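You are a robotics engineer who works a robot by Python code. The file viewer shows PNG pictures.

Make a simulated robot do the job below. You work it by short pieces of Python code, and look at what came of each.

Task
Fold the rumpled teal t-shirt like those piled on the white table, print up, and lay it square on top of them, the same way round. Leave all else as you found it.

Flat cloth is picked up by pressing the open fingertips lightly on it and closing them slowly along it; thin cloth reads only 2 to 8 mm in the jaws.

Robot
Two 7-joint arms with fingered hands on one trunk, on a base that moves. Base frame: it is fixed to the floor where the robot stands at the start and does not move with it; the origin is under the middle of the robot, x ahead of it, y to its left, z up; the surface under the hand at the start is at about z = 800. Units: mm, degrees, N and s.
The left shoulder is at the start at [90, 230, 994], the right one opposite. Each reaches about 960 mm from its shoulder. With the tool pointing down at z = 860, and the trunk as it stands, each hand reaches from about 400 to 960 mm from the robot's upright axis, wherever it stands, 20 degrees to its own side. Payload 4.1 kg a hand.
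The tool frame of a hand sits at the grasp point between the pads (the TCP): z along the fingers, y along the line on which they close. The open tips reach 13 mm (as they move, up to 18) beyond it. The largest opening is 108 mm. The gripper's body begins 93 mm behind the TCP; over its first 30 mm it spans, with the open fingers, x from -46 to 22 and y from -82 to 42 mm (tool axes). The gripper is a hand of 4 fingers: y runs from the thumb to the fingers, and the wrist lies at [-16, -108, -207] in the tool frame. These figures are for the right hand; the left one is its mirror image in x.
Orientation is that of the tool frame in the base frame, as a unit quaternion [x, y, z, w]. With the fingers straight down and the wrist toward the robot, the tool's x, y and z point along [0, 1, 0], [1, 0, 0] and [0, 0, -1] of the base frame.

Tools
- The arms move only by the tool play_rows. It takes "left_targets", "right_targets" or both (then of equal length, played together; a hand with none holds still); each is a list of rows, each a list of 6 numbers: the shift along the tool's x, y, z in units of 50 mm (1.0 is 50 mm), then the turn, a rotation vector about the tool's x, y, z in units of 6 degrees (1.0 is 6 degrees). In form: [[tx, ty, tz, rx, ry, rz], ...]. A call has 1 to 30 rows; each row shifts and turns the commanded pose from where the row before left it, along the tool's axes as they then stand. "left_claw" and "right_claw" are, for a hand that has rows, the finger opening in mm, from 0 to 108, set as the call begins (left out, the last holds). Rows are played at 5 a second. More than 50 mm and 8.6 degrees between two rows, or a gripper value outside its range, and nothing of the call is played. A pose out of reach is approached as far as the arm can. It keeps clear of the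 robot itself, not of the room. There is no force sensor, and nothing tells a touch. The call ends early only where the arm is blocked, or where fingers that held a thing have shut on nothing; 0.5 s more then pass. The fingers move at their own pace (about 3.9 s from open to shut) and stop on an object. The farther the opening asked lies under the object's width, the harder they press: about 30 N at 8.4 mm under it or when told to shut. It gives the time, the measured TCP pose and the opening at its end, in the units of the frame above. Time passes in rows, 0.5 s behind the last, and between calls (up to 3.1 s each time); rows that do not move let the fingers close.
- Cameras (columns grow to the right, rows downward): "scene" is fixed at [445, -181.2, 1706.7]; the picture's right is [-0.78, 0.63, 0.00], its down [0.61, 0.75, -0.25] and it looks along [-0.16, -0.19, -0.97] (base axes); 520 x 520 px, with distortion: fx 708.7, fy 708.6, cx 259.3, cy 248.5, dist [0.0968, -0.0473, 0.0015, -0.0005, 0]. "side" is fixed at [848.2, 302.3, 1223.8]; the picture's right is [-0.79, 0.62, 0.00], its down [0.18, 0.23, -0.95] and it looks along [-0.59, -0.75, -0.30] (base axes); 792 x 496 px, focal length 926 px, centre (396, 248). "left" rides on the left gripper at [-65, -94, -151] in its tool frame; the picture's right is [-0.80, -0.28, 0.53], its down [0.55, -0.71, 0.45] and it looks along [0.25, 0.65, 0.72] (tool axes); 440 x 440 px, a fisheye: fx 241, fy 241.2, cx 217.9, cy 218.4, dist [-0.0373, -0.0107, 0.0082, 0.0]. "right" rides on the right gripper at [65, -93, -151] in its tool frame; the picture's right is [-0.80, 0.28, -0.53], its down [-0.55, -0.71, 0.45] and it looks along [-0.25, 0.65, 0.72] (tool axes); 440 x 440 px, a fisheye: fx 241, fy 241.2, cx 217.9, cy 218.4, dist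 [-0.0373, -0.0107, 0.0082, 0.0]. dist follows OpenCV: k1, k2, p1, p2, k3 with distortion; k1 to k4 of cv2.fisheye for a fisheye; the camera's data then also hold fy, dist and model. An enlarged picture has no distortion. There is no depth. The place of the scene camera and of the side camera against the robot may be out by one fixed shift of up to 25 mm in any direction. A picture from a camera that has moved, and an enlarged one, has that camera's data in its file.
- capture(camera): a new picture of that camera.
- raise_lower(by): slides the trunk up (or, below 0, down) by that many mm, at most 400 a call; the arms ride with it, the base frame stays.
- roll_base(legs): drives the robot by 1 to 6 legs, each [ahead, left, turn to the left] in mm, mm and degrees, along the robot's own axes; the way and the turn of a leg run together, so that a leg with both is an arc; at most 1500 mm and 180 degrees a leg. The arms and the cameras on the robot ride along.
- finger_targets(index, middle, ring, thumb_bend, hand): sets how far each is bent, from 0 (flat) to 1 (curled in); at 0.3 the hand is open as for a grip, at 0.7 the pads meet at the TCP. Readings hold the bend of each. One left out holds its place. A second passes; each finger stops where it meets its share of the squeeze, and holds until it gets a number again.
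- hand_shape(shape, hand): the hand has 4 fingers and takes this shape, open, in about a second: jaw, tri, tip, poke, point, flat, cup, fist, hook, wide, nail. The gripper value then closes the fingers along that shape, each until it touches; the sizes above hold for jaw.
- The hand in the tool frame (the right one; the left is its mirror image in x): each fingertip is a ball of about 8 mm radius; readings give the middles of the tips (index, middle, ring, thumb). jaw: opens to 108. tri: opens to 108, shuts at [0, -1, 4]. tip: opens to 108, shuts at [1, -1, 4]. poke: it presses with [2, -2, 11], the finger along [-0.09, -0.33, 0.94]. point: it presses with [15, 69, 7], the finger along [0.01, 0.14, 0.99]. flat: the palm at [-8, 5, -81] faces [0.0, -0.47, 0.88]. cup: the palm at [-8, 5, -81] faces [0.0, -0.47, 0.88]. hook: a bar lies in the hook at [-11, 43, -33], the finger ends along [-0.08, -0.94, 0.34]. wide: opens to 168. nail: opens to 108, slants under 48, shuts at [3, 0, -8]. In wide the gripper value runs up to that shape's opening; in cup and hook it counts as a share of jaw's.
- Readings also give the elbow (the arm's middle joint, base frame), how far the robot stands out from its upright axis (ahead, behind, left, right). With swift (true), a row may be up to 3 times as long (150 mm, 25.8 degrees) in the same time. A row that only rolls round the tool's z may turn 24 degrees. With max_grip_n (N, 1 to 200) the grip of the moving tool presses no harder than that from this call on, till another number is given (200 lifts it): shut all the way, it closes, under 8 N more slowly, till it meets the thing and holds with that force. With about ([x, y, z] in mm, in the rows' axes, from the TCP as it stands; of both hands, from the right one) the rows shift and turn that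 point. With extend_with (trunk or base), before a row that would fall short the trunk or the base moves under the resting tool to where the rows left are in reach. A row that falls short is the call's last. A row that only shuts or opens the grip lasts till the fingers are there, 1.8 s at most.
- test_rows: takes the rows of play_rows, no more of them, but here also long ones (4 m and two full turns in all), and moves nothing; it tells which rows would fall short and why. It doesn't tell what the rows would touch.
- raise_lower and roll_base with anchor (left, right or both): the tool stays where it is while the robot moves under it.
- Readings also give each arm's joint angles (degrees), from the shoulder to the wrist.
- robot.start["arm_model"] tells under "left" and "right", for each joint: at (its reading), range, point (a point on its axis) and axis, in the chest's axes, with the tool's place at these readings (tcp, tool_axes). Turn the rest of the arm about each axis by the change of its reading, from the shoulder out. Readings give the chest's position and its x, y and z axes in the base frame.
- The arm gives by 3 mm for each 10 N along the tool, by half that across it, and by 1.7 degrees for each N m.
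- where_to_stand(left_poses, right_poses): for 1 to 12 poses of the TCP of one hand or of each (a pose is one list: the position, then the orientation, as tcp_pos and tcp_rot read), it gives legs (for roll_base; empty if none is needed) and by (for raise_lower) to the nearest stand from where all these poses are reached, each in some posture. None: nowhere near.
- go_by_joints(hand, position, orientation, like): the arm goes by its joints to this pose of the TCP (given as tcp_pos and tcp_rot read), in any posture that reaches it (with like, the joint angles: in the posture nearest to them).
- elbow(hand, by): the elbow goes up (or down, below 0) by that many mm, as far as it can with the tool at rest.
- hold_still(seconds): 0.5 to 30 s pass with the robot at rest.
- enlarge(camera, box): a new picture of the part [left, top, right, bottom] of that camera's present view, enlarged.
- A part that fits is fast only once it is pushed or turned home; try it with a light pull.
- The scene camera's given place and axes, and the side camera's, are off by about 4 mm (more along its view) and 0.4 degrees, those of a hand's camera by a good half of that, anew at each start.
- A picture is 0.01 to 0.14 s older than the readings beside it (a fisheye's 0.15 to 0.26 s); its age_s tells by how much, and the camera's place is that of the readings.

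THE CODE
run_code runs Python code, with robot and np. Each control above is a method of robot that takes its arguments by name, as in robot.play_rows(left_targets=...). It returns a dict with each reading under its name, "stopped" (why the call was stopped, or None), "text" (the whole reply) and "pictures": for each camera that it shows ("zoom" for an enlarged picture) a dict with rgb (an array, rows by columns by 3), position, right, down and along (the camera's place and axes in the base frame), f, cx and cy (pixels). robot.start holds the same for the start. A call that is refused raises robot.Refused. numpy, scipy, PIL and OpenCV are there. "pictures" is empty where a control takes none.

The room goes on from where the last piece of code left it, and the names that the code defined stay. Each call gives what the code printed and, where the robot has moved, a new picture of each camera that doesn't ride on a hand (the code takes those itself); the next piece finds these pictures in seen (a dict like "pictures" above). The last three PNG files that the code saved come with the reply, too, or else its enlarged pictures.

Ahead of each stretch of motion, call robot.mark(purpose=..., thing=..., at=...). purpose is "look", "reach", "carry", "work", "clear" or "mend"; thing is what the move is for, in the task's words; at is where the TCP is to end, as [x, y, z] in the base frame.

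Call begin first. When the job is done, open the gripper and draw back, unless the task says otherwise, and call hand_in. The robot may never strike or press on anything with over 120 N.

Request:
begin()

```text
The code runs in /workdir/runs/start0.
t: 0.0
left_tcp_pos: [670.3, -75.7, 1058.6]
left_tcp_rot: [0.707, 0.708, 0.0, -0.001]
left_opening: 107.6
left_shape: jaw
left_bend: [0.3, 0.3, 0.3, 0.3]
left_fingertips: [[-9.3, 60.6, 4.5], [9.9, 62.4, 4.3], [28.0, 62.8, -0.3], [7.8, -61.0, 2.4]]
left_joint angles: [115.4, 30.2, -68.5, 61.1, -100.5, 90.0, -124.6]
left_elbow: [428.0, 234.0, 1176.0]
right_tcp_pos: [419.8, -472.0, 957.4]
right_tcp_rot: [0.707, 0.708, 0.0, 0.0]
right_opening: 107.8
right_shape: jaw
right_bend: [0.3, 0.3, 0.3, 0.3]
right_fingertips: [[9.3, 61.1, 3.6], [-10.1, 62.3, 3.5], [-27.4, 61.6, 0.3], [-7.7, -61.2, 2.3]]
right_joint angles: [-18.1, 89.0, 54.9, 134.3, 92.7, -88.2, 39.6]
right_elbow: [51.0, -622.0, 983.0]
trunk travel left (down, up): [-471.0, 469.0]
robot x, y, heading: [0.1, -0.6, -0.0]
stands out: [750.0, 290.0, 310.0, 700.0]
chest position: [3.1, -2.1, 963.6]
chest axes: [[1.0, 0.0, -0.0032], [0.0, 1.0, 0.0022], [0.0032, -0.0022, 1.0]]
at 0 s; pictures: scene, side
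```

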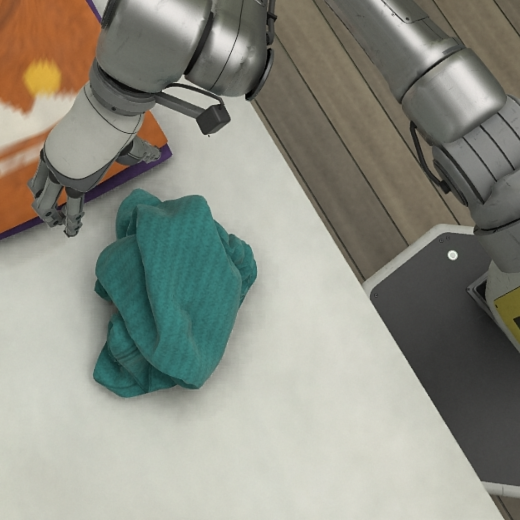

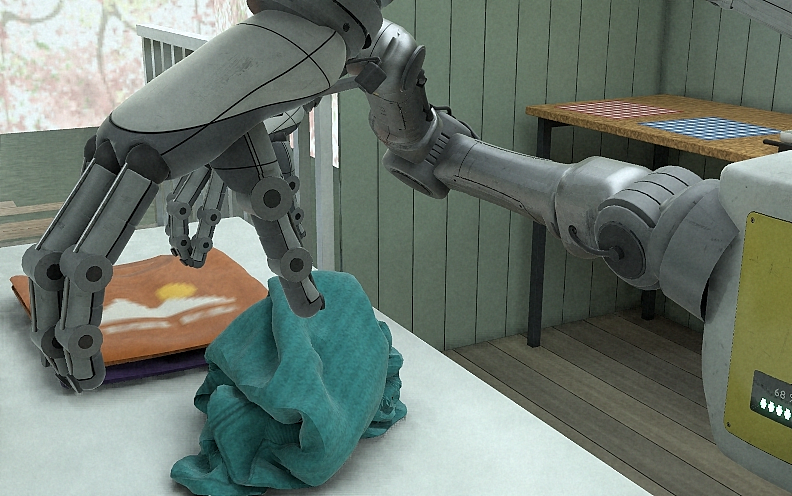

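```python
import numpy as np, cv2, json
from PIL import Image
print(robot.start.keys())
for k,v in robot.start.items():
    if k not in('pictures','text'): print(k, v)
for c,p in robot.start['pictures'].items():
    print(c,{k:v for k,v in p.items() if k!='rgb'})
L=robot.capture(camera='left'); R=robot.capture(camera='right')
for n,r in(('left',L),('right',R)):
    p=r['pictures'][n]; print({k:v for k,v in p.items() if k!='rgb'})
    Image.fromarray(p['rgb']).resize((880,880),Image.LANCZOS).save(n+'.png')
```

```text
dict_keys(['stopped', 'text', 't', 'left_tcp_pos', 'left_tcp_rot', 'left_opening', 'left_shape', 'left_bend', 'left_fingertips', 'left_joint angles', 'left_elbow', 'right_tcp_pos', 'right_tcp_rot', 'right_opening', 'right_shape', 'right_bend', 'right_fingertips', 'right_joint angles', 'right_elbow', 'trunk travel left (down, up)', 'robot x, y, heading', 'stands out', 'chest position', 'chest axes', 'pictures', 'arm_model'])
stopped None
t 0.0
left_tcp_pos [670.3, -75.7, 1058.6]
left_tcp_rot [0.707, 0.708, 0.0, -0.001]
left_opening 107.6
left_shape jaw
left_bend [0.3, 0.3, 0.3, 0.3]
left_fingertips [[-9.3, 60.6, 4.5], [9.9, 62.4, 4.3], [28.0, 62.8, -0.3], [7.8, -61.0, 2.4]]
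left_joint angles [115.4, 30.2, -68.5, 61.1, -100.5, 90.0, -124.6]
left_elbow [428.0, 234.0, 1176.0]
right_tcp_pos [419.8, -472.0, 957.4]
right_tcp_rot [0.707, 0.708, 0.0, 0.0]
right_opening 107.8
right_shape jaw
right_bend [0.3, 0.3, 0.3, 0.3]
right_fingertips [[9.3, 61.1, 3.6], [-10.1, 62.3, 3.5], [-27.4, 61.6, 0.3], [-7.7, -61.2, 2.3]]
right_joint angles [-18.1, 89.0, 54.9, 134.3, 92.7, -88.2, 39.6]
right_elbow [51.0, -622.0, 983.0]
trunk travel left (down, up) [-471.0, 469.0]
robot x, y, heading [0.1, -0.6, -0.0]
stands out [750.0, 290.0, 310.0, 700.0]
chest position [3.1, -2.1, 963.6]
chest axes [[1.0, 0.0, -0.0032], [0.0, 1.0, 0.0022], [0.0032, -0.0022, 1.0]]
arm_model {'left': {'at': [115.41, 30.2, -68.48, 61.09, -100.48, 90.01, -124.57], 'range': [[-66.0, 170.0], [-23.0, 147.0], [-147.0, 147.0], [2.0, 144.0], [-164.0, 164.0], [-115.0, 115.0], [-172.0, 172.0]], 'point': [[66.9, 167.8, 0.2], [86.4, 232.2, 29.8], [187.3, 242.9, 83.6], [423.8, 236.4, 213.5], [495.3, 167.3, 260.9], [554.2, -54.4, 306.3], [587.5, -54.5, 262.5]], 'axis': [[0.0009, -0.956, -0.2934], [-0.4319, -0.265, 0.8621], [-0.8785, -0.0925, -0.4686], [0.4766, -0.1055, -0.8727], [-0.4522, 0.8219, -0.3463], [0.6546, 0.5696, 0.4971], [-0.6057, 0.0018, 0.7957]], 'slides': [False, False, False, False, False, False, False], 'tcp': [663.4, -71.1, 99.9], 'tool_axes': [[-0.001, 1.0, -0.003], [1.0, 0.0011, 0.0049], [0.0049, -0.003, -1.0]]}, 'right': {'at': [-18.09, 88.99, 54.91, 134.33, 92.65, -88.19, 39.62], 'range': [[-66.0, 170.0], [-23.0, 147.0], [-147.0, 147.0], [2.0, 144.0], [-164.0, 164.0], [-115.0, 115.0], [-172.0, 172.0]], 'point': [[66.9, -163.5, 0.9], [60.1, -236.8, 2.0], [49.0, -351.1, 1.9], [47.8, -620.3, 21.0], [129.4, -576.9, 80.9], [303.9, -483.2, 205.1], [337.4, -483.4, 161.4]], 'axis': [[-0.001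, -0.9547, 0.2976], [-0.9515, 0.0924, 0.2934], [-0.097, -0.9953, -0.001], [-0.6107, 0.0587, 0.7897], [0.63, 0.6402, 0.4396], [0.5075, -0.7679, 0.3909], [0.6075, -0.0029, -0.7943]], 'slides': [False, False, False, False, False, False, False], 'tcp': [413.6, -467.8, -1.2], 'tool_axes': [[-0.0013, 1.0, -0.0046], [1.0, 0.0013, 0.0071], [0.0071, -0.0046, -1.0]]}}
scene {'position': array([ 445. , -181.2, 1706.7]), 'right': array([-0.7784,  0.6277,  0.    ]), 'down': array([ 0.608 ,  0.7539, -0.249 ]), 'along': array([-0.1563, -0.1938, -0.9685]), 'f': 708.7, 'cx': 259.3, 'cy': 248.5, 'fy': 708.6, 'dist': array([ 0.0968, -0.0473,  0.0015, -0.0005,  0.    ]), 'model': 'radial', 'age_s': 0.113}
right {'position': array([ 325.9, -407.3, 1108.3]), 'right': array([ 0.2851, -0.7971,  0.5324]), 'down': array([-0.7046, -0.5509, -0.4473]), 'along': array([ 0.6498, -0.2476, -0.7187]), 'f': 241.0, 'cx': 217.9, 'cy': 218.4, 'fy': 241.2, 'dist': array([-0.0373, -0.0107,  0.0082,  0.    ]), 'model': 'fisheye', 'age_s': 0.201}
left {'position': array([ 576. , -141.7, 1209.2]), 'right': array([-0.2827, -0.7977, -0.5326]), 'down': array([-0.7079,  0.5483, -0.4454]), 'along': array([ 0.6472,  0.2511, -0.7197]), 'f': 241.0, 'cx': 217.9, 'cy': 218.4, 'fy': 241.2, 'dist': array([-0.0373, -0.0107,  0.0082,  0.    ]), 'model': 'fisheye', 'age_s': 0.193}
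side {'position': array([ 848.2,  302.3, 1223.8]), 'right': array([-0.7879,  0.6159,  0.    ]), 'down': array([ 0.1835,  0.2347, -0.9546]), 'along': array([-0.5879, -0.7521, -0.2979]), 'f': 925.5, 'cx': 396.0, 'cy': 248.0, 'age_s': 0.117}
{'position': array([ 576. , -141.7, 1209.2]), 'right': array([-0.2827, -0.7977, -0.5326]), 'down': array([-0.7079,  0.5483, -0.4454]), 'along': array([ 0.6472,  0.2511, -0.7197]), 'f': 241.0, 'cx': 217.9, 'cy': 218.4, 'fy': 241.2, 'dist': array([-0.0373, -0.0107,  0.0082,  0.    ]), 'model': 'fisheye', 'age_s': 0.193}
{'position': array([ 325.9, -407.3, 1108.3]), 'right': array([ 0.2851, -0.7971,  0.5324]), 'down': array([-0.7046, -0.5509, -0.4473]), 'along': array([ 0.6498, -0.2476, -0.7187]), 'f': 241.0, 'cx': 217.9, 'cy': 218.4, 'fy': 241.2, 'dist': array([-0.0373, -0.0107,  0.0082,  0.    ]), 'model': 'fisheye', 'age_s': 0.201}
at 0 s; pictures: left.png, right.png
```

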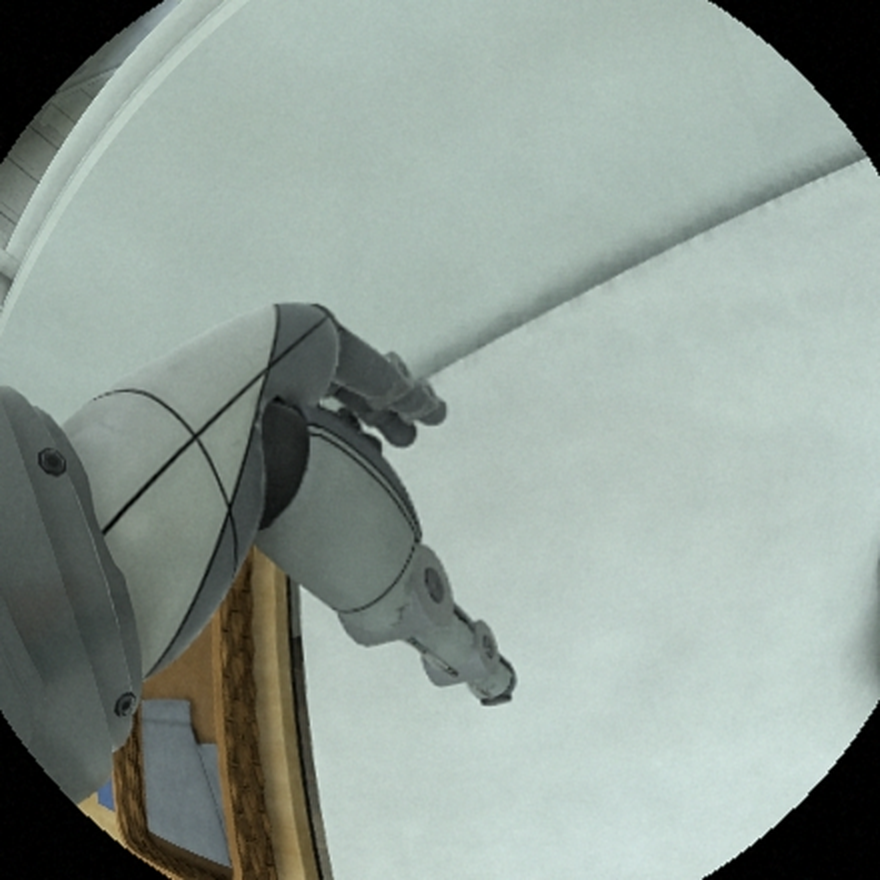

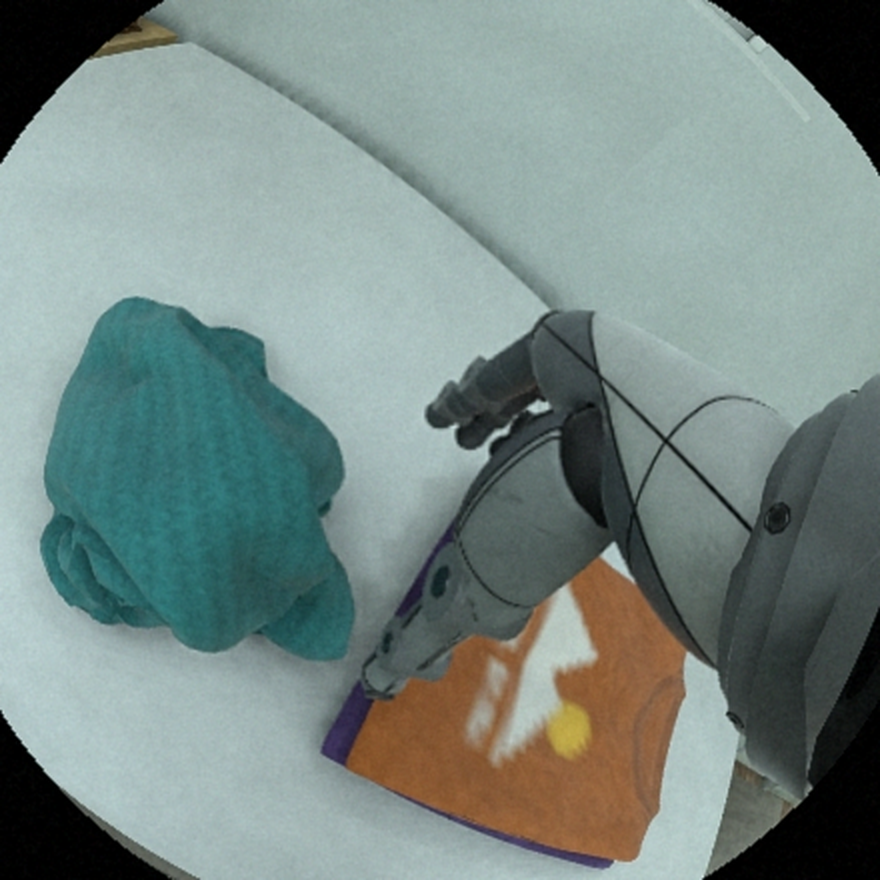

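```python
from scipy.spatial.transform import Rotation as Rot
def cam_axes(p): return np.array([p['right'],p['down'],p['along']],float)
def proj(p,X):
    X=np.asarray(X,float); sh=X.shape[:-1]; X=X.reshape(-1,3)
    c=(X-np.array(p['position']))@cam_axes(p).T
    f=p['f']; fy=p.get('fy',f); m=p.get('model')
    if m=='fisheye':
        r=np.hypot(c[:,0],c[:,1]); th=np.arctan2(r,c[:,2]); k=p['dist']
        td=th*(1+k[0]*th**2+k[1]*th**4+k[2]*th**6+k[3]*th**8)
        s=td/np.maximum(r,1e-9); x=c[:,0]*s; y=c[:,1]*s
        bad=th>1.25
    else:
        x=c[:,0]/c[:,2]; y=c[:,1]/c[:,2]; bad=c[:,2]<=0
        if m=='radial':
            k1,k2,p1,p2,k3=p['dist']; r2=x*x+y*y; bad=bad|(r2>0.6)
            g=1+k1*r2+k2*r2**2+k3*r2**3
            x,y=x*g+2*p1*x*y+p2*(r2+2*x*x), y*g+p1*(r2+2*y*y)+2*p2*x*y
    uv=np.stack([x*f+p['cx'],y*fy+p['cy']],-1); uv[bad]=-1e4
    return uv.reshape(sh+(2,))
def ray(p,uv):
    u,v=uv; f=p['f']; fy=p.get('fy',f); m=p.get('model')
    x=(u-p['cx'])/f; y=(v-p['cy'])/fy
    if m=='fisheye':
        td=np.hypot(x,y); th=td; k=p['dist']
        for _ in range(30): th=td/(1+k[0]*th**2+k[1]*th**4+k[2]*th**6+k[3]*th**8)
        s=np.sin(th)/max(td,1e-9); d=np.array([x*s,y*s,np.cos(th)])
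    else:
        if m=='radial':
            K=np.array([[f,0,p['cx']],[0,fy,p['cy']],[0,0,1.]])
            x,y=cv2.undistortPoints(np.array([[[u,v]]],float),K,np.array(p['dist'],float))[0,0]
        d=np.array([x,y,1.])
    d=d@cam_axes(p); return d/np.linalg.norm(d)
def onz(p,uv,z=800):
    d=ray(p,uv); o=np.array(p['position'],float); return o+d*(z-o[2])/d[2]
def tri(*obs):
    A=np.zeros((3,3)); b=np.zeros(3)
    for p,uv in obs:
        d=ray(p,uv); M=np.eye(3)-np.outer(d,d); A+=M; b+=M@np.array(p['position'],float)
    X=np.linalg.solve(A,b)
    return X,[float(np.linalg.norm(np.cross(X-np.array(p['position']),ray(p,uv)))) for p,uv in obs]
def ortho(p,z=800,xr=(100,1000),yr=(-1000,600),s=0.7,grid=100,name=None):
    # up = +x, left = +y
    H=int((xr[1]-xr[0])*s); W=int((yr[1]-yr[0])*s)
    xs=xr[1]-np.arange(H)/s; ys=yr[1]-np.arange(W)/s
    X=np.stack([np.repeat(xs[:,None],W,1),np.repeat(ys[None],H,0),np.full((H,W),z)],-1)
    uv=proj(p,X).astype(np.float32)
    im=cv2.remap(np.ascontiguousarray(p['rgb']),uv[...,0],uv[...,1],cv2.INTER_CUBIC)
    if grid:
        ov=im.copy()
        for x in range(int(np.ceil(xr[0]/grid))*grid,xr[1]+1,grid):
            r=int((xr[1]-x)*s); cv2.line(ov,(0,r),(W,r),(255,255,0),1)
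        for y in range(int(np.ceil(yr[0]/grid))*grid,yr[1]+1,grid):
            c=int((yr[1]-y)*s); cv2.line(ov,(c,0),(c,H),(255,255,0),1)
        im=cv2.addWeighted(ov,.35,im,.65,0)
        for x in range(int(np.ceil(xr[0]/grid))*grid,xr[1]+1,grid):
            cv2.putText(im,str(x),(2,int((xr[1]-x)*s)-2),0,.4,(255,0,0),1)
        for y in range(int(np.ceil(yr[0]/grid))*grid,yr[1]+1,grid):
            cv2.putText(im,str(y),(int((yr[1]-y)*s)+2,12),0,.4,(255,0,0),1)
    if name: Image.fromarray(im).save(name)
    return im
S0=robot.start['pictures']; PL0=L['pictures']['left']; PR0=R['pictures']['right']
ortho(PR0,name='o1.png'); ortho(PL0,name='o2.png'); ortho(S0['scene'],name='o3.png')
```

```text
at 0 s; pictures: o1.png, o2.png, o3.png
```

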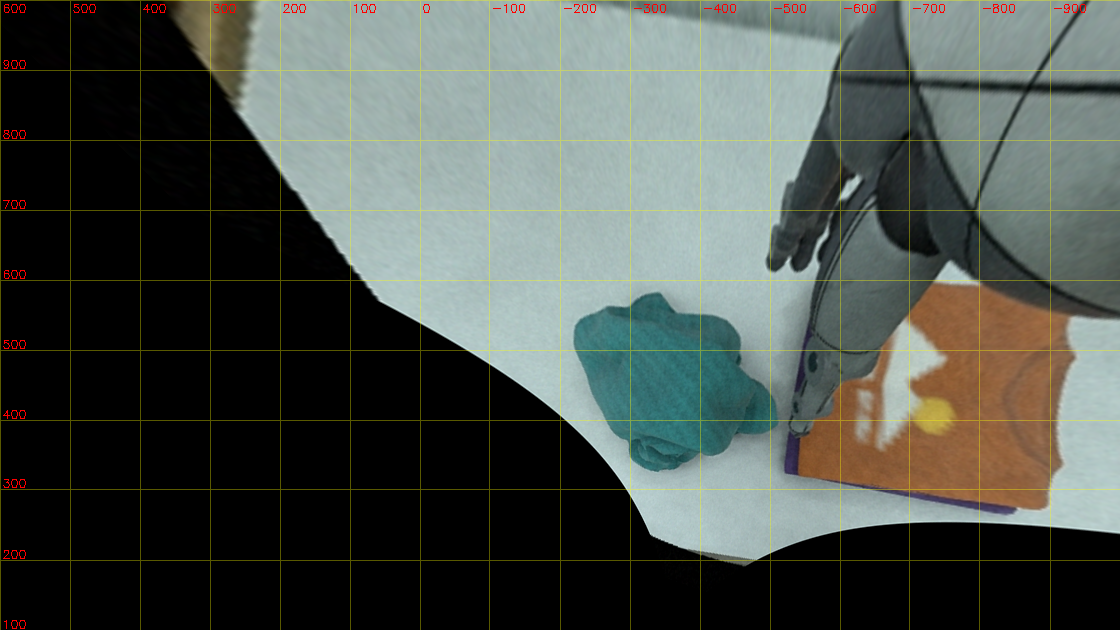

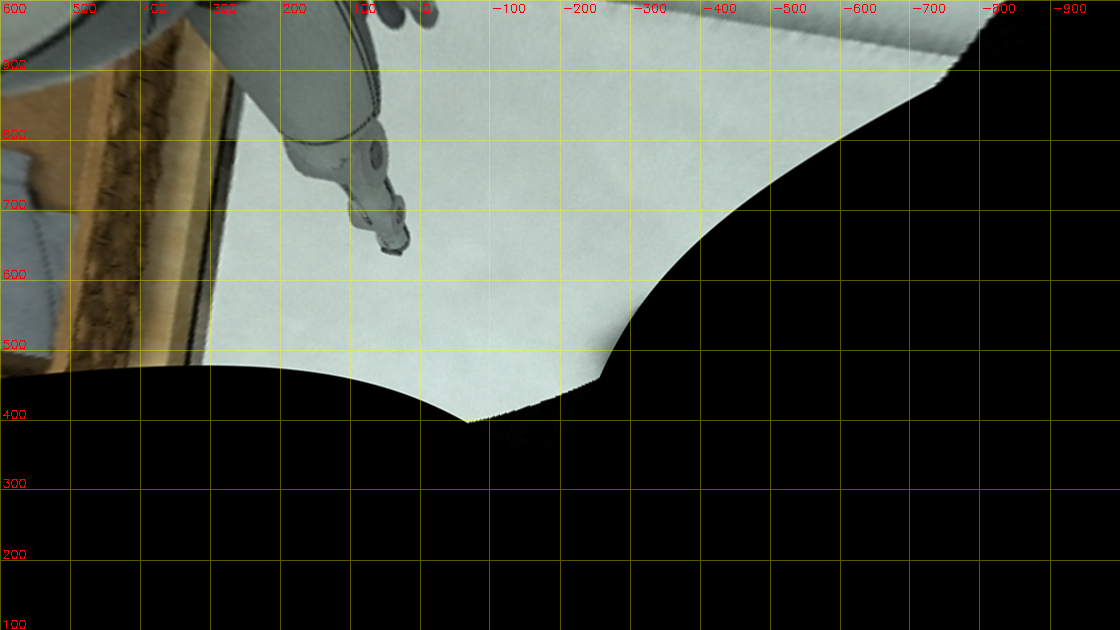

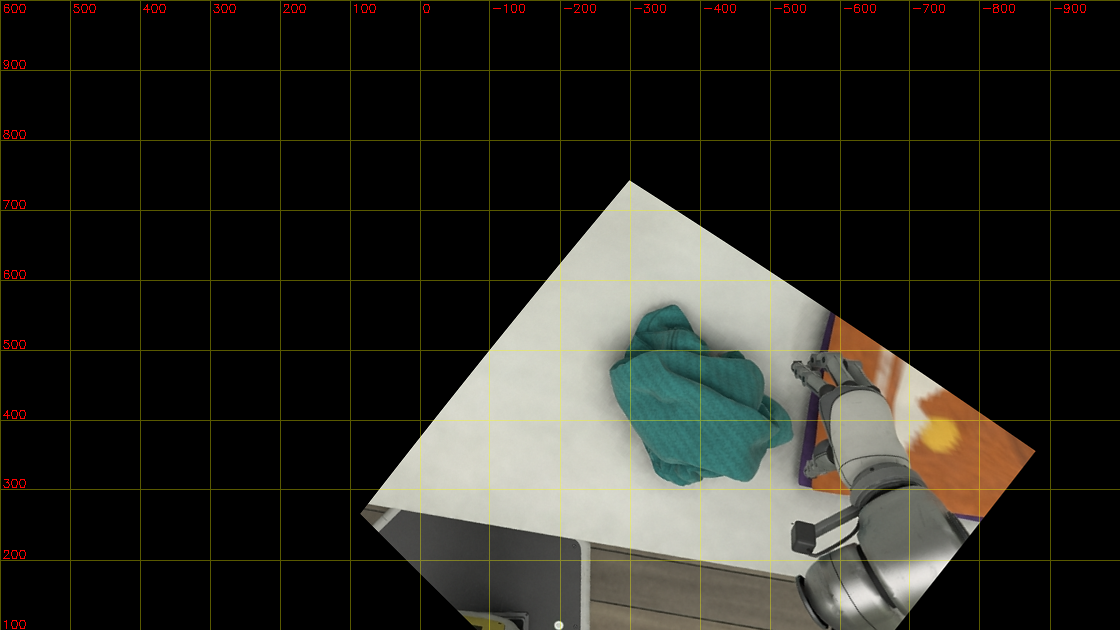

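```python
def zoom(cam,box,name):
    r=robot.enlarge(camera=cam,box=box); p=r['pictures']['zoom']; Image.fromarray(p['rgb']).save(name); return p
z1=zoom('side',[0,220,300,420],'z1.png'); z2=zoom('right',[140,240,370,440],'z2.png'); z3=zoom('scene',[70,170,290,410],'z3.png')
print(z1['rgb'].shape,z2['rgb'].shape,z3['rgb'].shape,{k:v for k,v in z2.items() if k!='rgb'})
```

```text
(496, 792, 3) (440, 440, 3) (520, 520, 3) {'position': array([ 325.9, -407.3, 1108.3]), 'right': array([ 0.2851, -0.7971,  0.5324]), 'down': array([-0.7046, -0.5509, -0.4473]), 'along': array([ 0.6498, -0.2476, -0.7187]), 'f': 164.2, 'cx': 87.6, 'cy': 87.6, 'age_s': 0.201}
at 0 s; pictures: z1.png, z2.png, z3.png
```

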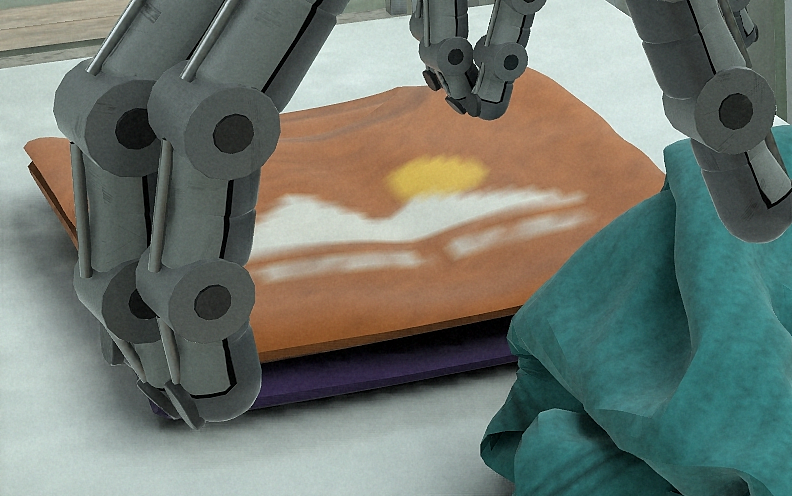

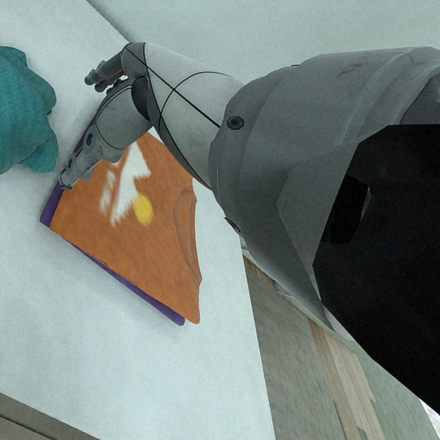

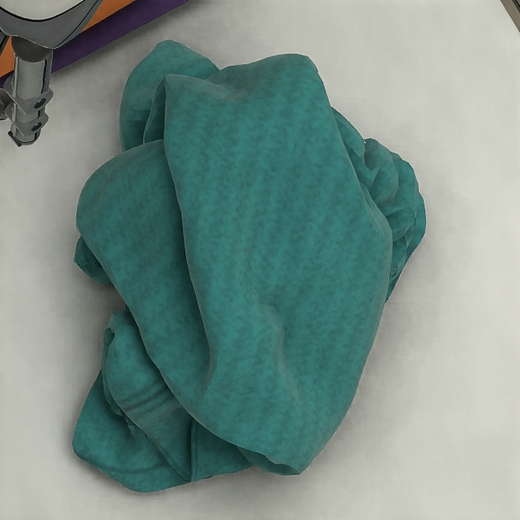

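```python
z1=zoom('side',[150,260,430,496],'z1.png'); z2=zoom('right',[10,140,200,340],'z2.png'); z3=zoom('scene',[80,290,200,410],'z3.png')
for z in (z1,z2,z3): print({k:v for k,v in z.items() if k!='rgb'})
```

```text
{'position': array([ 848.2,  302.3, 1223.8]), 'right': array([-0.7879,  0.6159,  0.    ]), 'down': array([ 0.1835,  0.2347, -0.9546]), 'along': array([-0.5879, -0.7521, -0.2979]), 'f': 1945.2, 'cx': 618.8, 'cy': -25.2, 'age_s': 0.117}
{'position': array([ 325.9, -407.3, 1108.3]), 'right': array([ 0.2851, -0.7971,  0.5324]), 'down': array([-0.7046, -0.5509, -0.4473]), 'along': array([ 0.6498, -0.2476, -0.7187]), 'f': 312.3, 'cx': 463.2, 'cy': 162.6, 'age_s': 0.201}
{'position': array([ 445. , -181.2, 1706.7]), 'right': array([-0.7784,  0.6277,  0.    ]), 'down': array([ 0.608 ,  0.7539, -0.249 ]), 'along': array([-0.1563, -0.1938, -0.9685]), 'f': 3088.8, 'cx': 776.3, 'cy': -179.5, 'age_s': 0.113}
at 0 s; pictures: z1.png, z2.png, z3.png
```

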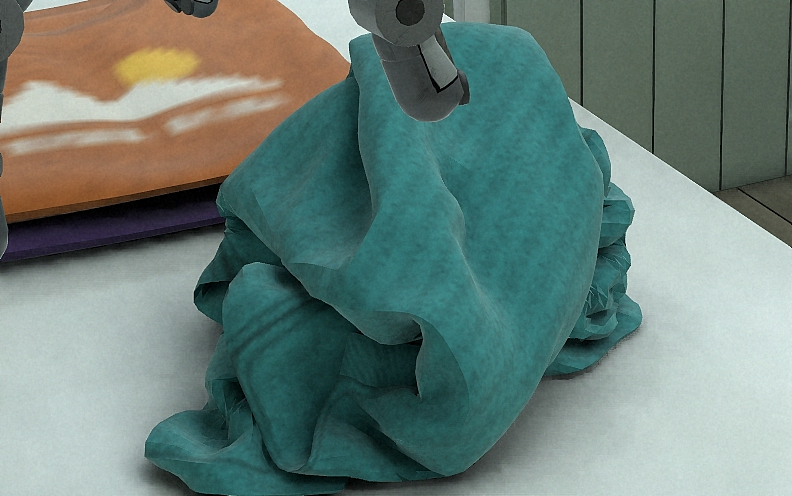

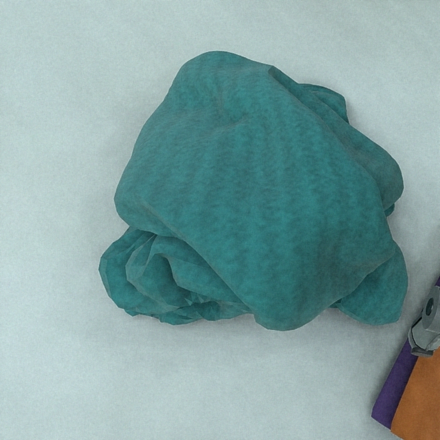

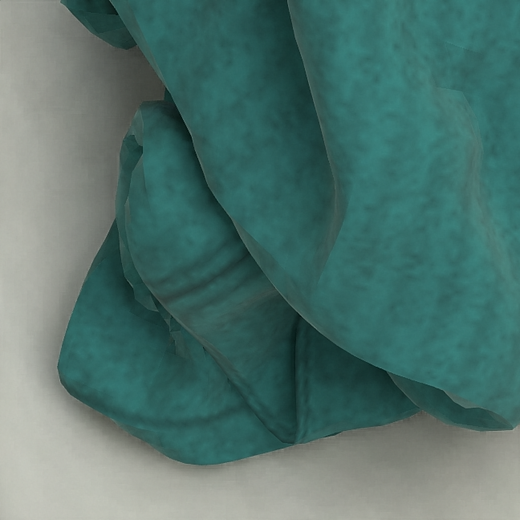

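```python
z1=zoom('right',[290,320,370,440],'z1.png'); z2=zoom('side',[165,385,305,496],'z2.png'); z3=zoom('right',[15,245,95,325],'z3.png')
for n in ('z1.png','z3.png'):
    Image.open(n).resize((880,880),Image.LANCZOS).save(n)
```

```text
at 0 s; pictures: z2.png, z1.png, z3.png
```

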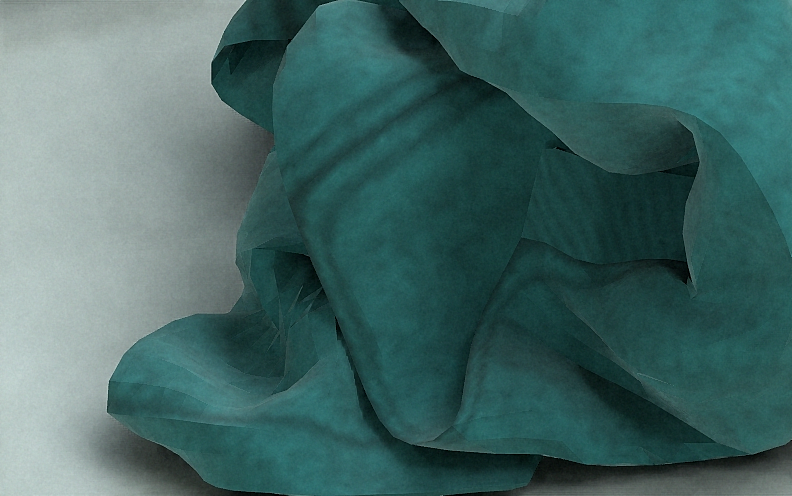

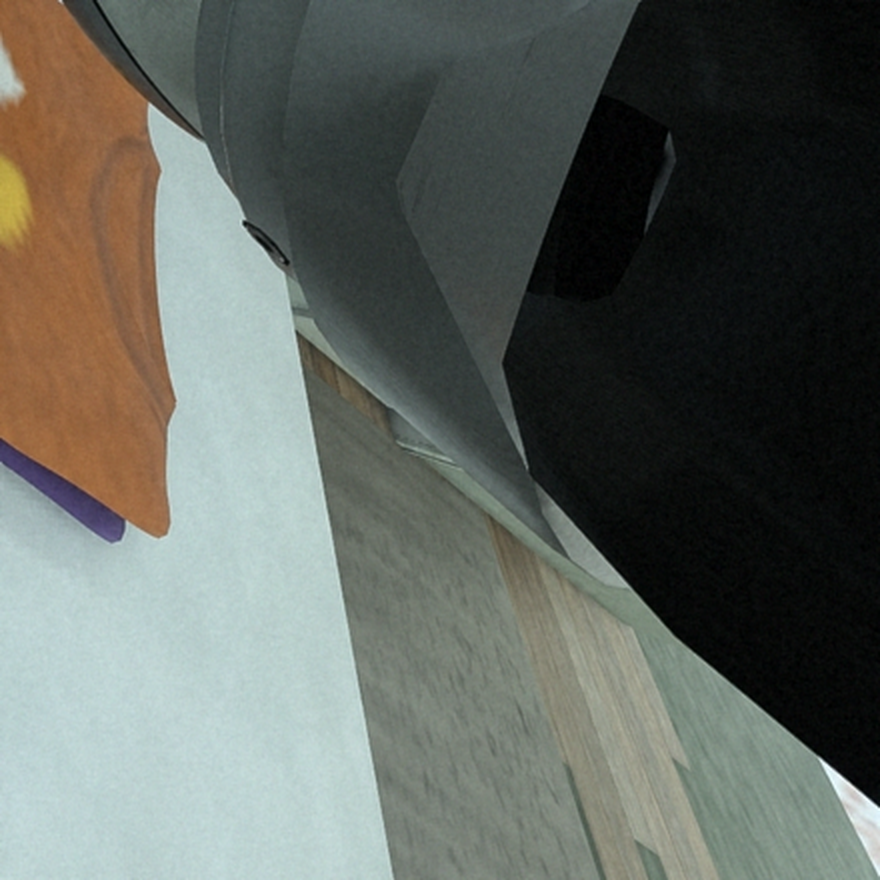

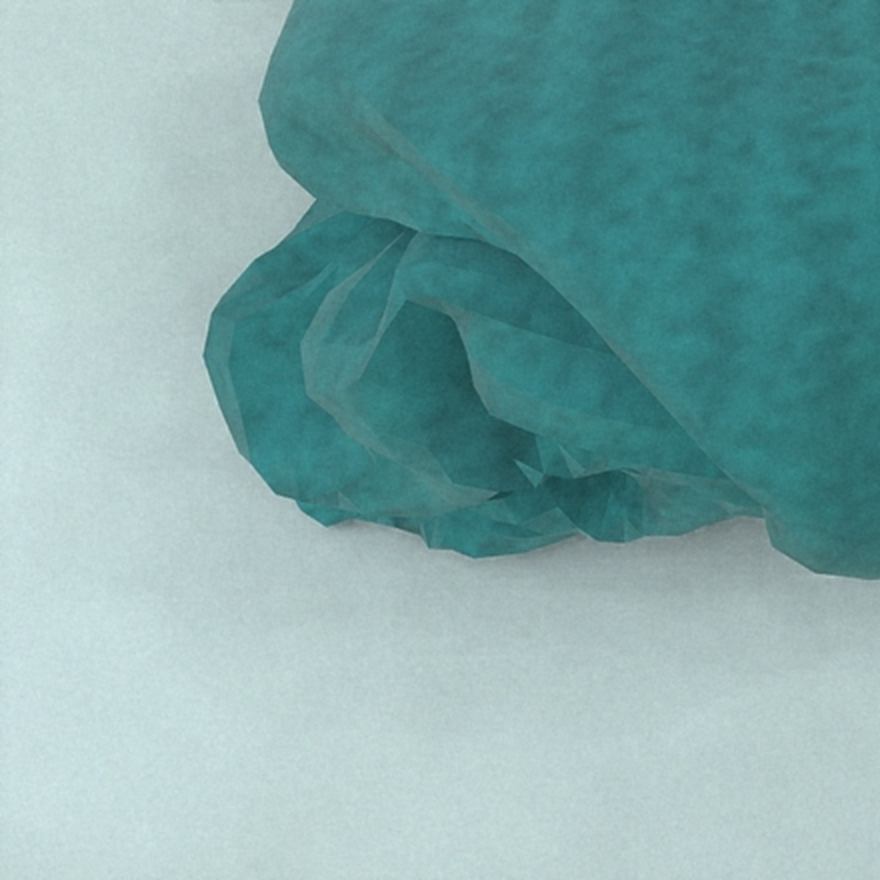

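```python
def tips(st,h):
    Rm=Rot.from_quat(st[h+'_tcp_rot']).as_matrix()
    return np.array(st[h+'_tcp_pos'])+np.array(st[h+'_fingertips'])@Rm.T
def overlay(p,pts,name,scale=1,rad=8):
    im=np.ascontiguousarray(p['rgb'].copy())
    if scale!=1: im=cv2.resize(im,None,fx=scale,fy=scale,interpolation=cv2.INTER_CUBIC)
    for i,X in enumerate(pts):
        uv=(proj(p,np.array(X,float))+0.5)*scale-0.5
        d=np.dot(np.array(X)-p['position'],p['along']); r=max(2,int(rad*p['f']/d*scale))
        if uv[0]>-5000:
            cv2.circle(im,(int(uv[0]),int(uv[1])),r,(255,0,0),1); cv2.putText(im,str(i),(int(uv[0])+r,int(uv[1])),0,.5,(255,255,0),1)
    Image.fromarray(im).save(name)
st=robot.start
T=np.vstack([tips(st,'left'),tips(st,'right')]); print(T)
za=zoom('scene',[20,110,180,270],'z1.png'); overlay(za,T,'z1.png',1.6)
zb=zoom('side',[0,170,360,400],'z2.png'); overlay(zb,T,'z2.png',1.5)
```

```text
[[ 730.90664959  -84.90791139 1054.00126179]
 [ 732.67981029  -65.70568627 1054.22587597]
 [ 733.06075092  -47.61165382 1058.85090289]
 [ 609.28571032  -67.98290564 1056.29719532]
 [ 480.8867941  -462.61364891  953.8       ]
 [ 482.11421338 -482.01193342  953.9       ]
 [ 481.43866636 -499.31290554  957.1       ]
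 [ 358.61094452 -479.78649403  955.1       ]]
at 0 s; pictures: z1.png, z2.png
```

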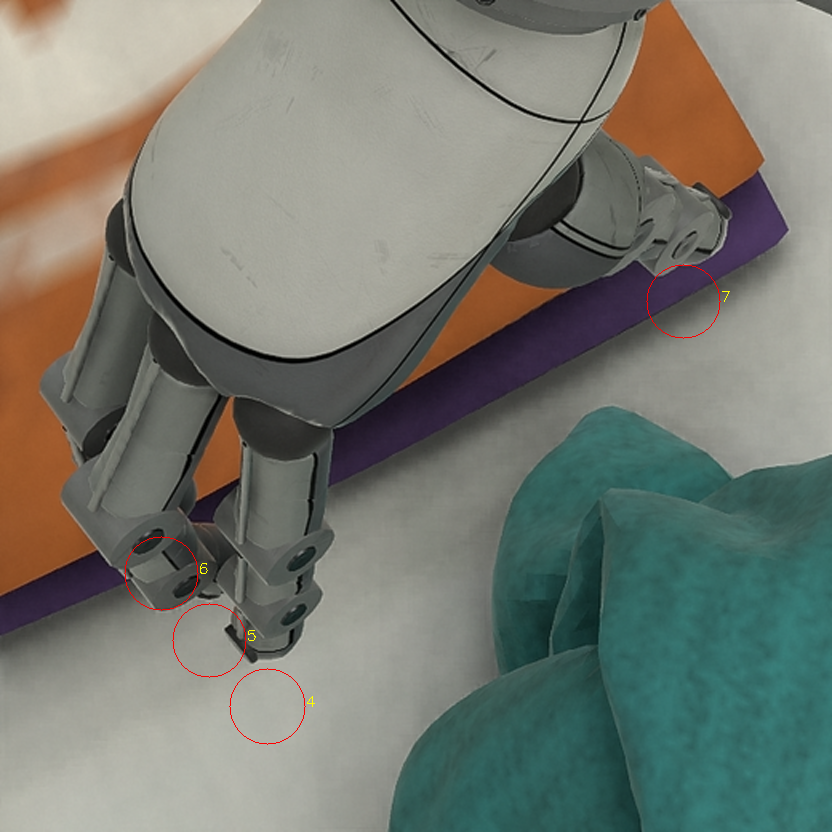

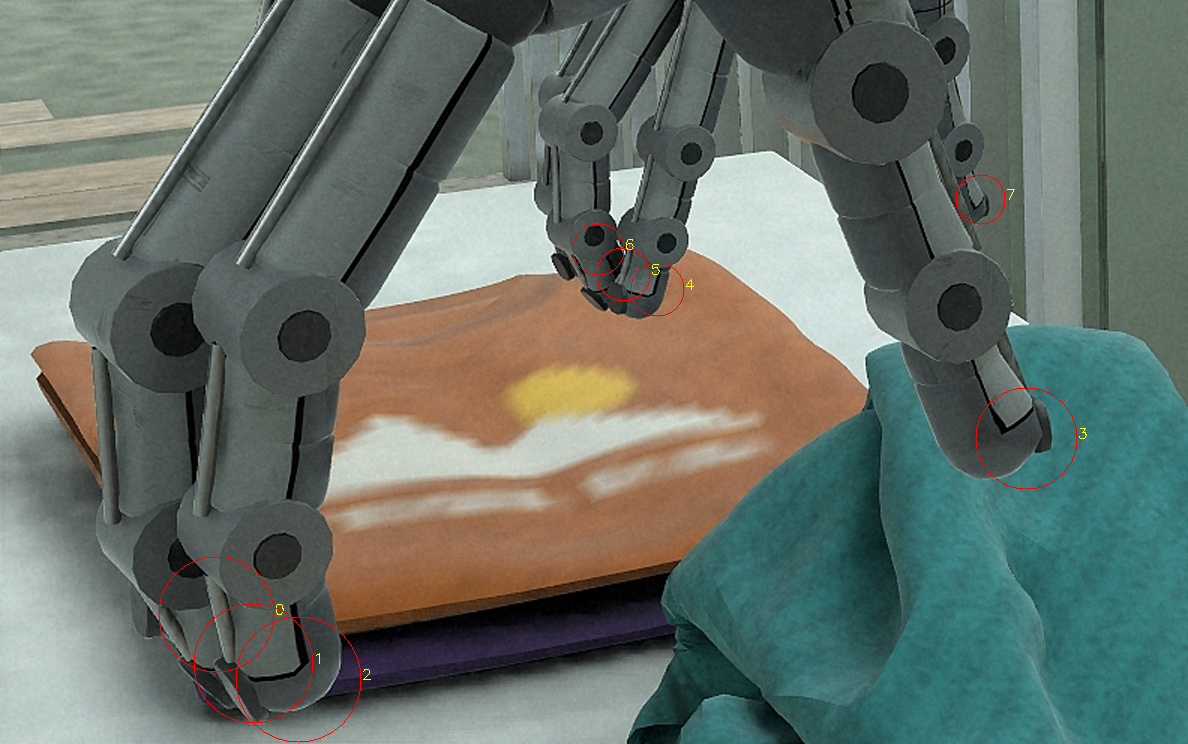

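```python
SH={'scene':np.array([11.7,14.7,4.8]),'side':np.array([7.7,17.8,4.8])}
def fix(p,cam):
    p=dict(p)
    if cam in SH: p['position']=np.array(p['position'],float)+SH[cam]
    return p
def zoom(cam,box,name=None,scale=None):
    r=robot.enlarge(camera=cam,box=[int(b) for b in box]); p=fix(r['pictures']['zoom'],cam)
    if scale:
        p['rgb']=cv2.resize(p['rgb'],None,fx=scale,fy=scale,interpolation=cv2.INTER_CUBIC)
        p['f']*=scale; p['cx']=(p['cx']+.5)*scale-.5; p['cy']=(p['cy']+.5)*scale-.5
    if name: Image.fromarray(p['rgb']).save(name)
    return p
def cap(cam,name=None,scale=None):
    r=robot.capture(camera=cam); p=fix(r['pictures'][cam],cam)
    if scale:
        p['rgb']=cv2.resize(p['rgb'],None,fx=scale,fy=scale,interpolation=cv2.INTER_CUBIC)
        p['f']*=scale; p['cx']=(p['cx']+.5)*scale-.5; p['cy']=(p['cy']+.5)*scale-.5
        if 'fy' in p: p['fy']*=scale
    if name: Image.fromarray(p['rgb']).save(name)
    return p
a=zoom('scene',[80,290,200,410]); b=zoom('side',[165,385,305,496])
for n,u,v in [('sh',(290,442),(420,443)),('neck',(160,300),(290,195)),('bump',(150,110),(330,10)),('low',(60,370),(110,395)),('seamtop',(300,320),(522,240))]:
    print(n,tri((a,u),(b,v)))
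sc=fix(S0['scene'],'scene'); sd=fix(S0['side'],'side')
print('sun',tri((sc,(43,78)),(sd,(177,291)),(PR0,(284.5,365))))
print('orange corner',tri((sc,(167,141)),(PR0,(173,383))))
print('purple corner',tri((sc,(172,154)),(PR0,(161,375))))
print('heap top',tri((sc,(203,196)),(sd,(345,273))))
c=zoom('right',[100,140,185,240],'z1.png',2)
ortho(PR0,z=835,xr=(200,700),yr=(-1000,-450),s=1.6,grid=50,name='o1.png')
```

```text
sh (array([ 537.72199498, -292.92871624,  809.93309586]), [3.078197586141625, 3.078197586141705])
neck (array([ 538.83993713, -341.96477936,  841.19799007]), [1.66730491464031, 1.667304914640086])
bump (array([ 508.19160954, -383.23522156,  855.62661839]), [1.1682365157019894, 1.1682365157018326])
low (array([ 575.75860116, -350.28321355,  807.15611138]), [0.9782072300142499, 0.978207230014251])
seamtop (array([ 509.12782329, -312.08164469,  834.72848306]), [1.8022919466603278, 1.802291946660342])
sun (array([ 396.94337968, -709.23562461,  829.22403302]), [5.101890286010133, 3.1528315102329505, 5.114231798460682])
orange corner (array([ 322.28398812, -519.65658638,  858.18834796]), [3.4340021242177845, 3.43400212421768])
purple corner (array([ 326.97620857, -503.32487139,  856.17066098]), [2.443909735645555, 2.4439097356453363])
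heap top (array([ 342.77026351, -416.93949028,  921.827038  ]), [2.574702875819075, 2.5747028758190775])
at 0 s; pictures: z1.png, o1.png
```

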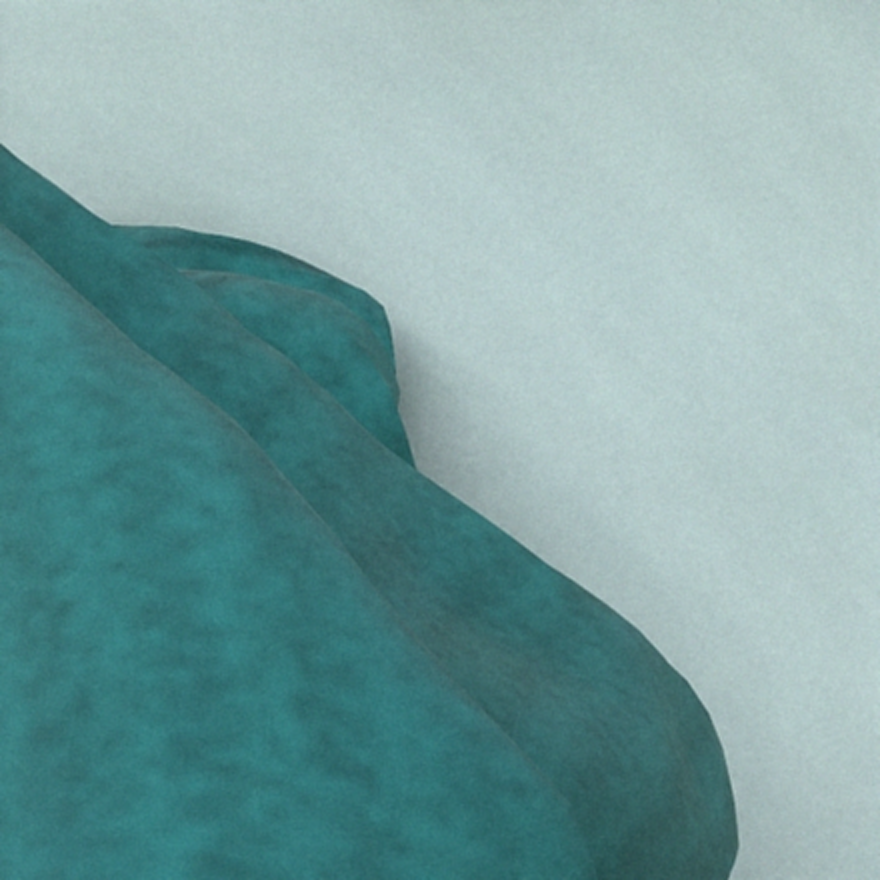

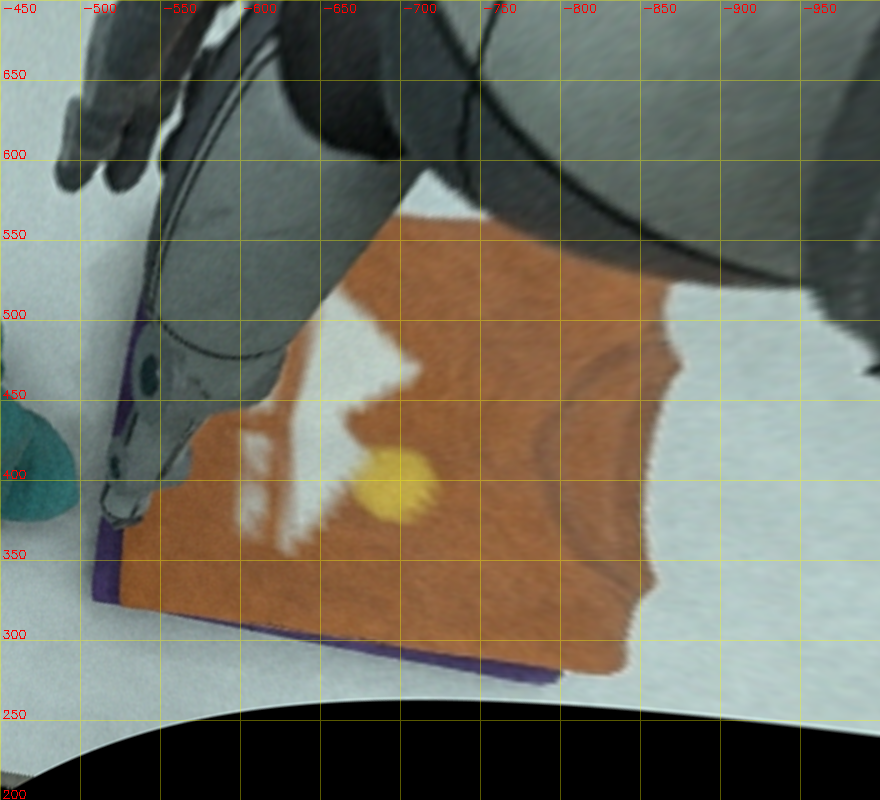

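```python
from scipy.spatial.transform import Slerp
from scipy.interpolate import PchipInterpolator, CubicSpline
R0=Rot.from_matrix(np.array([[0,1,0],[1,0,0],[0,0,-1.]]).T)
def ori(yaw=0,pitch=0,roll=0):
    # yaw about z; pitch>0 swings the fingers forward (away from the wrist); roll about the heading
    return Rot.from_euler('z',yaw,degrees=True)*Rot.from_euler('x',roll,degrees=True)*Rot.from_euler('y',-pitch,degrees=True)*R0
ST=dict(robot.start)
CMD={h:(np.array(ST[h+'_tcp_pos'],float),Rot.from_quat(ST[h+'_tcp_rot'])) for h in('left','right')}
def sync(hs=('left','right')):
    for h in hs: CMD[h]=(np.array(ST[h+'_tcp_pos'],float),Rot.from_quat(ST[h+'_tcp_rot']))
def upd(r,quiet=False):
    for k,v in r.items():
        if k not in('pictures','text'): ST[k]=v
    if not quiet: rep()
    if r.get('stopped'): print('STOPPED',r['stopped'])
    return r
def rep():
    print('t',ST['t'],'base',ST['robot x, y, heading'],'chest z',ST['chest position'][2])
    for h in('left','right'):
        e=np.array(ST[h+'_tcp_pos'])-CMD[h][0]; a=(Rot.from_quat(ST[h+'_tcp_rot'])*CMD[h][1].inv()).magnitude()*57.3
        print(' ',h,ST[h+'_tcp_pos'],'err',e.round(1),round(a,1),'open',ST[h+'_opening'],'q',ST[h+'_joint angles'],'elb',ST[h+'_elbow'])
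def dense(h,wps,N=400,smooth=True,start=None):
    p0,r0=start or CMD[h]
    P=[p0]; Rs=[r0]
    for p,r in wps:
        P.append(P[-1] if p is None else np.array(p,float)); Rs.append(Rs[-1] if r is None else r)
    return np.array(P),Rs
def plan(L=None,Rr=None,v=40,w=7,n=None,ease=True,smooth=True,start=None):
    # waypoints of both hands are passed at the same moments
    D={h:dense(h,wp,start=(start or {}).get(h)) for h,wp in(('left',L),('right',Rr)) if wp}
    K=len(next(iter(D.values()))[0])
    seg=np.zeros(K-1)
    for h,(P,Rs) in D.items():
        assert len(P)==K
        for i in range(K-1):
            seg[i]=max(seg[i],np.linalg.norm(P[i+1]-P[i])/v,(Rs[i].inv()*Rs[i+1]).magnitude()*57.3/w,0.05)
    s=np.r_[0,np.cumsum(seg)]
    if n is None: n=int(np.ceil(s[-1]+(1.5 if ease else 0)))
    while True:
        wts=np.ones(n)
        if ease and n>=4: wts[0]=wts[-1]=0.4; wts[1]=wts[-2]=0.85
        u=np.cumsum(wts)/wts.sum()*s[-1]; u[-1]=s[-1]; u=np.minimum(u,s[-1])
        out={}; ok=True
        for h,(P,Rs) in D.items():
            pp=PchipInterpolator(s,P)(u) if smooth and K>2 else np.stack([np.interp(u,s,P[:,j]) for j in range(3)],1)
            rr=Slerp(s,Rot.concatenate(Rs))(u)
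            rows=[]; p,r=P[0],Rs[0]
            for i in range(n):
                t=r.inv().apply(pp[i]-p); rv=(r.inv()*rr[i]).as_rotvec(degrees=True)
                if np.linalg.norm(t)>49.5 or np.linalg.norm(rv)>8.5: ok=False
                rows.append([float(x) for x in np.r_[t/50,rv/6]]); p,r=pp[i],rr[i]
            out[h]=dict(rows=rows,P=pp,R=rr)
        if ok: return out
        n+=1
def test(L=None,Rr=None,**k):
    pl=plan(L,Rr,**k); n=len(next(iter(pl.values()))['rows'])
    if n>30:
        k=dict(k); k.pop('n',None)
        # thin out to 30 long rows
        a={}
        for h,d in pl.items():
            idx=np.unique(np.linspace(0,n-1,30).round().astype(int)); p,r=CMD[h]; rows=[]
            for i in idx:
                rows.append([float(x) for x in np.r_[r.inv().apply(d['P'][i]-p)/50,(r.inv()*d['R'][i]).as_rotvec(degrees=True)/6]]); p,r=d['P'][i],d['R'][i]
            a[h+'_targets']=rows
    else: a={h+'_targets':d['rows'] for h,d in pl.items()}
    r=robot.test_rows(**a); print(n,'rows:',r['text']); return r
def go(L=None,Rr=None,lc=None,rc=None,hold=0,extra={},quiet=False,**k):
    pl=plan(L,Rr,**k); n=len(next(iter(pl.values()))['rows'])
    for h,d in pl.items(): d['rows']=d['rows']+[[0]*6]*hold
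    tot=n+hold
    for i in range(0,tot,30):
        a={h+'_targets':d['rows'][i:i+30] for h,d in pl.items()}
        if i==0:
            if lc is not None: a['left_claw']=lc
            if rc is not None: a['right_claw']=rc
        r=robot.play_rows(**a,**extra)
        j=min(i+30,n)-1
        for h,d in pl.items(): CMD[h]=(d['P'][j],d['R'][j])
        upd(r,quiet=True)
        if r.get('stopped'): print(r['text']); rep(); sync(); return r
    if not quiet: rep()
    return r
def claw(lc=None,rc=None,n=1,**extra):
    a={}
    if lc is not None: a.update(left_claw=lc,left_targets=[[0]*6]*n)
    if rc is not None: a.update(right_claw=rc,right_targets=[[0]*6]*n)
    return upd(robot.play_rows(**a,**extra))
r=test(L=[([560,-270,1000],ori(-60)),([532,-325,910],ori(-85)),([530,-325,826],ori(-85))])
print(r.keys())
```

```text
16 rows: left hand would fall short: row 11, 12, 13 (row 11: joint 7 at its end (1 is at the shoulder); short by 29.0 mm and 7.0 degrees; another posture of the arm reaches the last pose; with extend_with the robot looks for a place from which the rows are in reach)
left fingertips at the last pose, as now bent (base frame): [[525.0, -386.0, 823.0], [544.0, -385.0, 823.0], [562.0, -383.0, 827.0], [531.0, -263.0, 825.0]]
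dict_keys(['stopped', 'text', 'left hand would fall short', 'left fingertips at the last pose, as now bent (base frame)', 'pictures'])
at 0 s; pictures: scene, side
```

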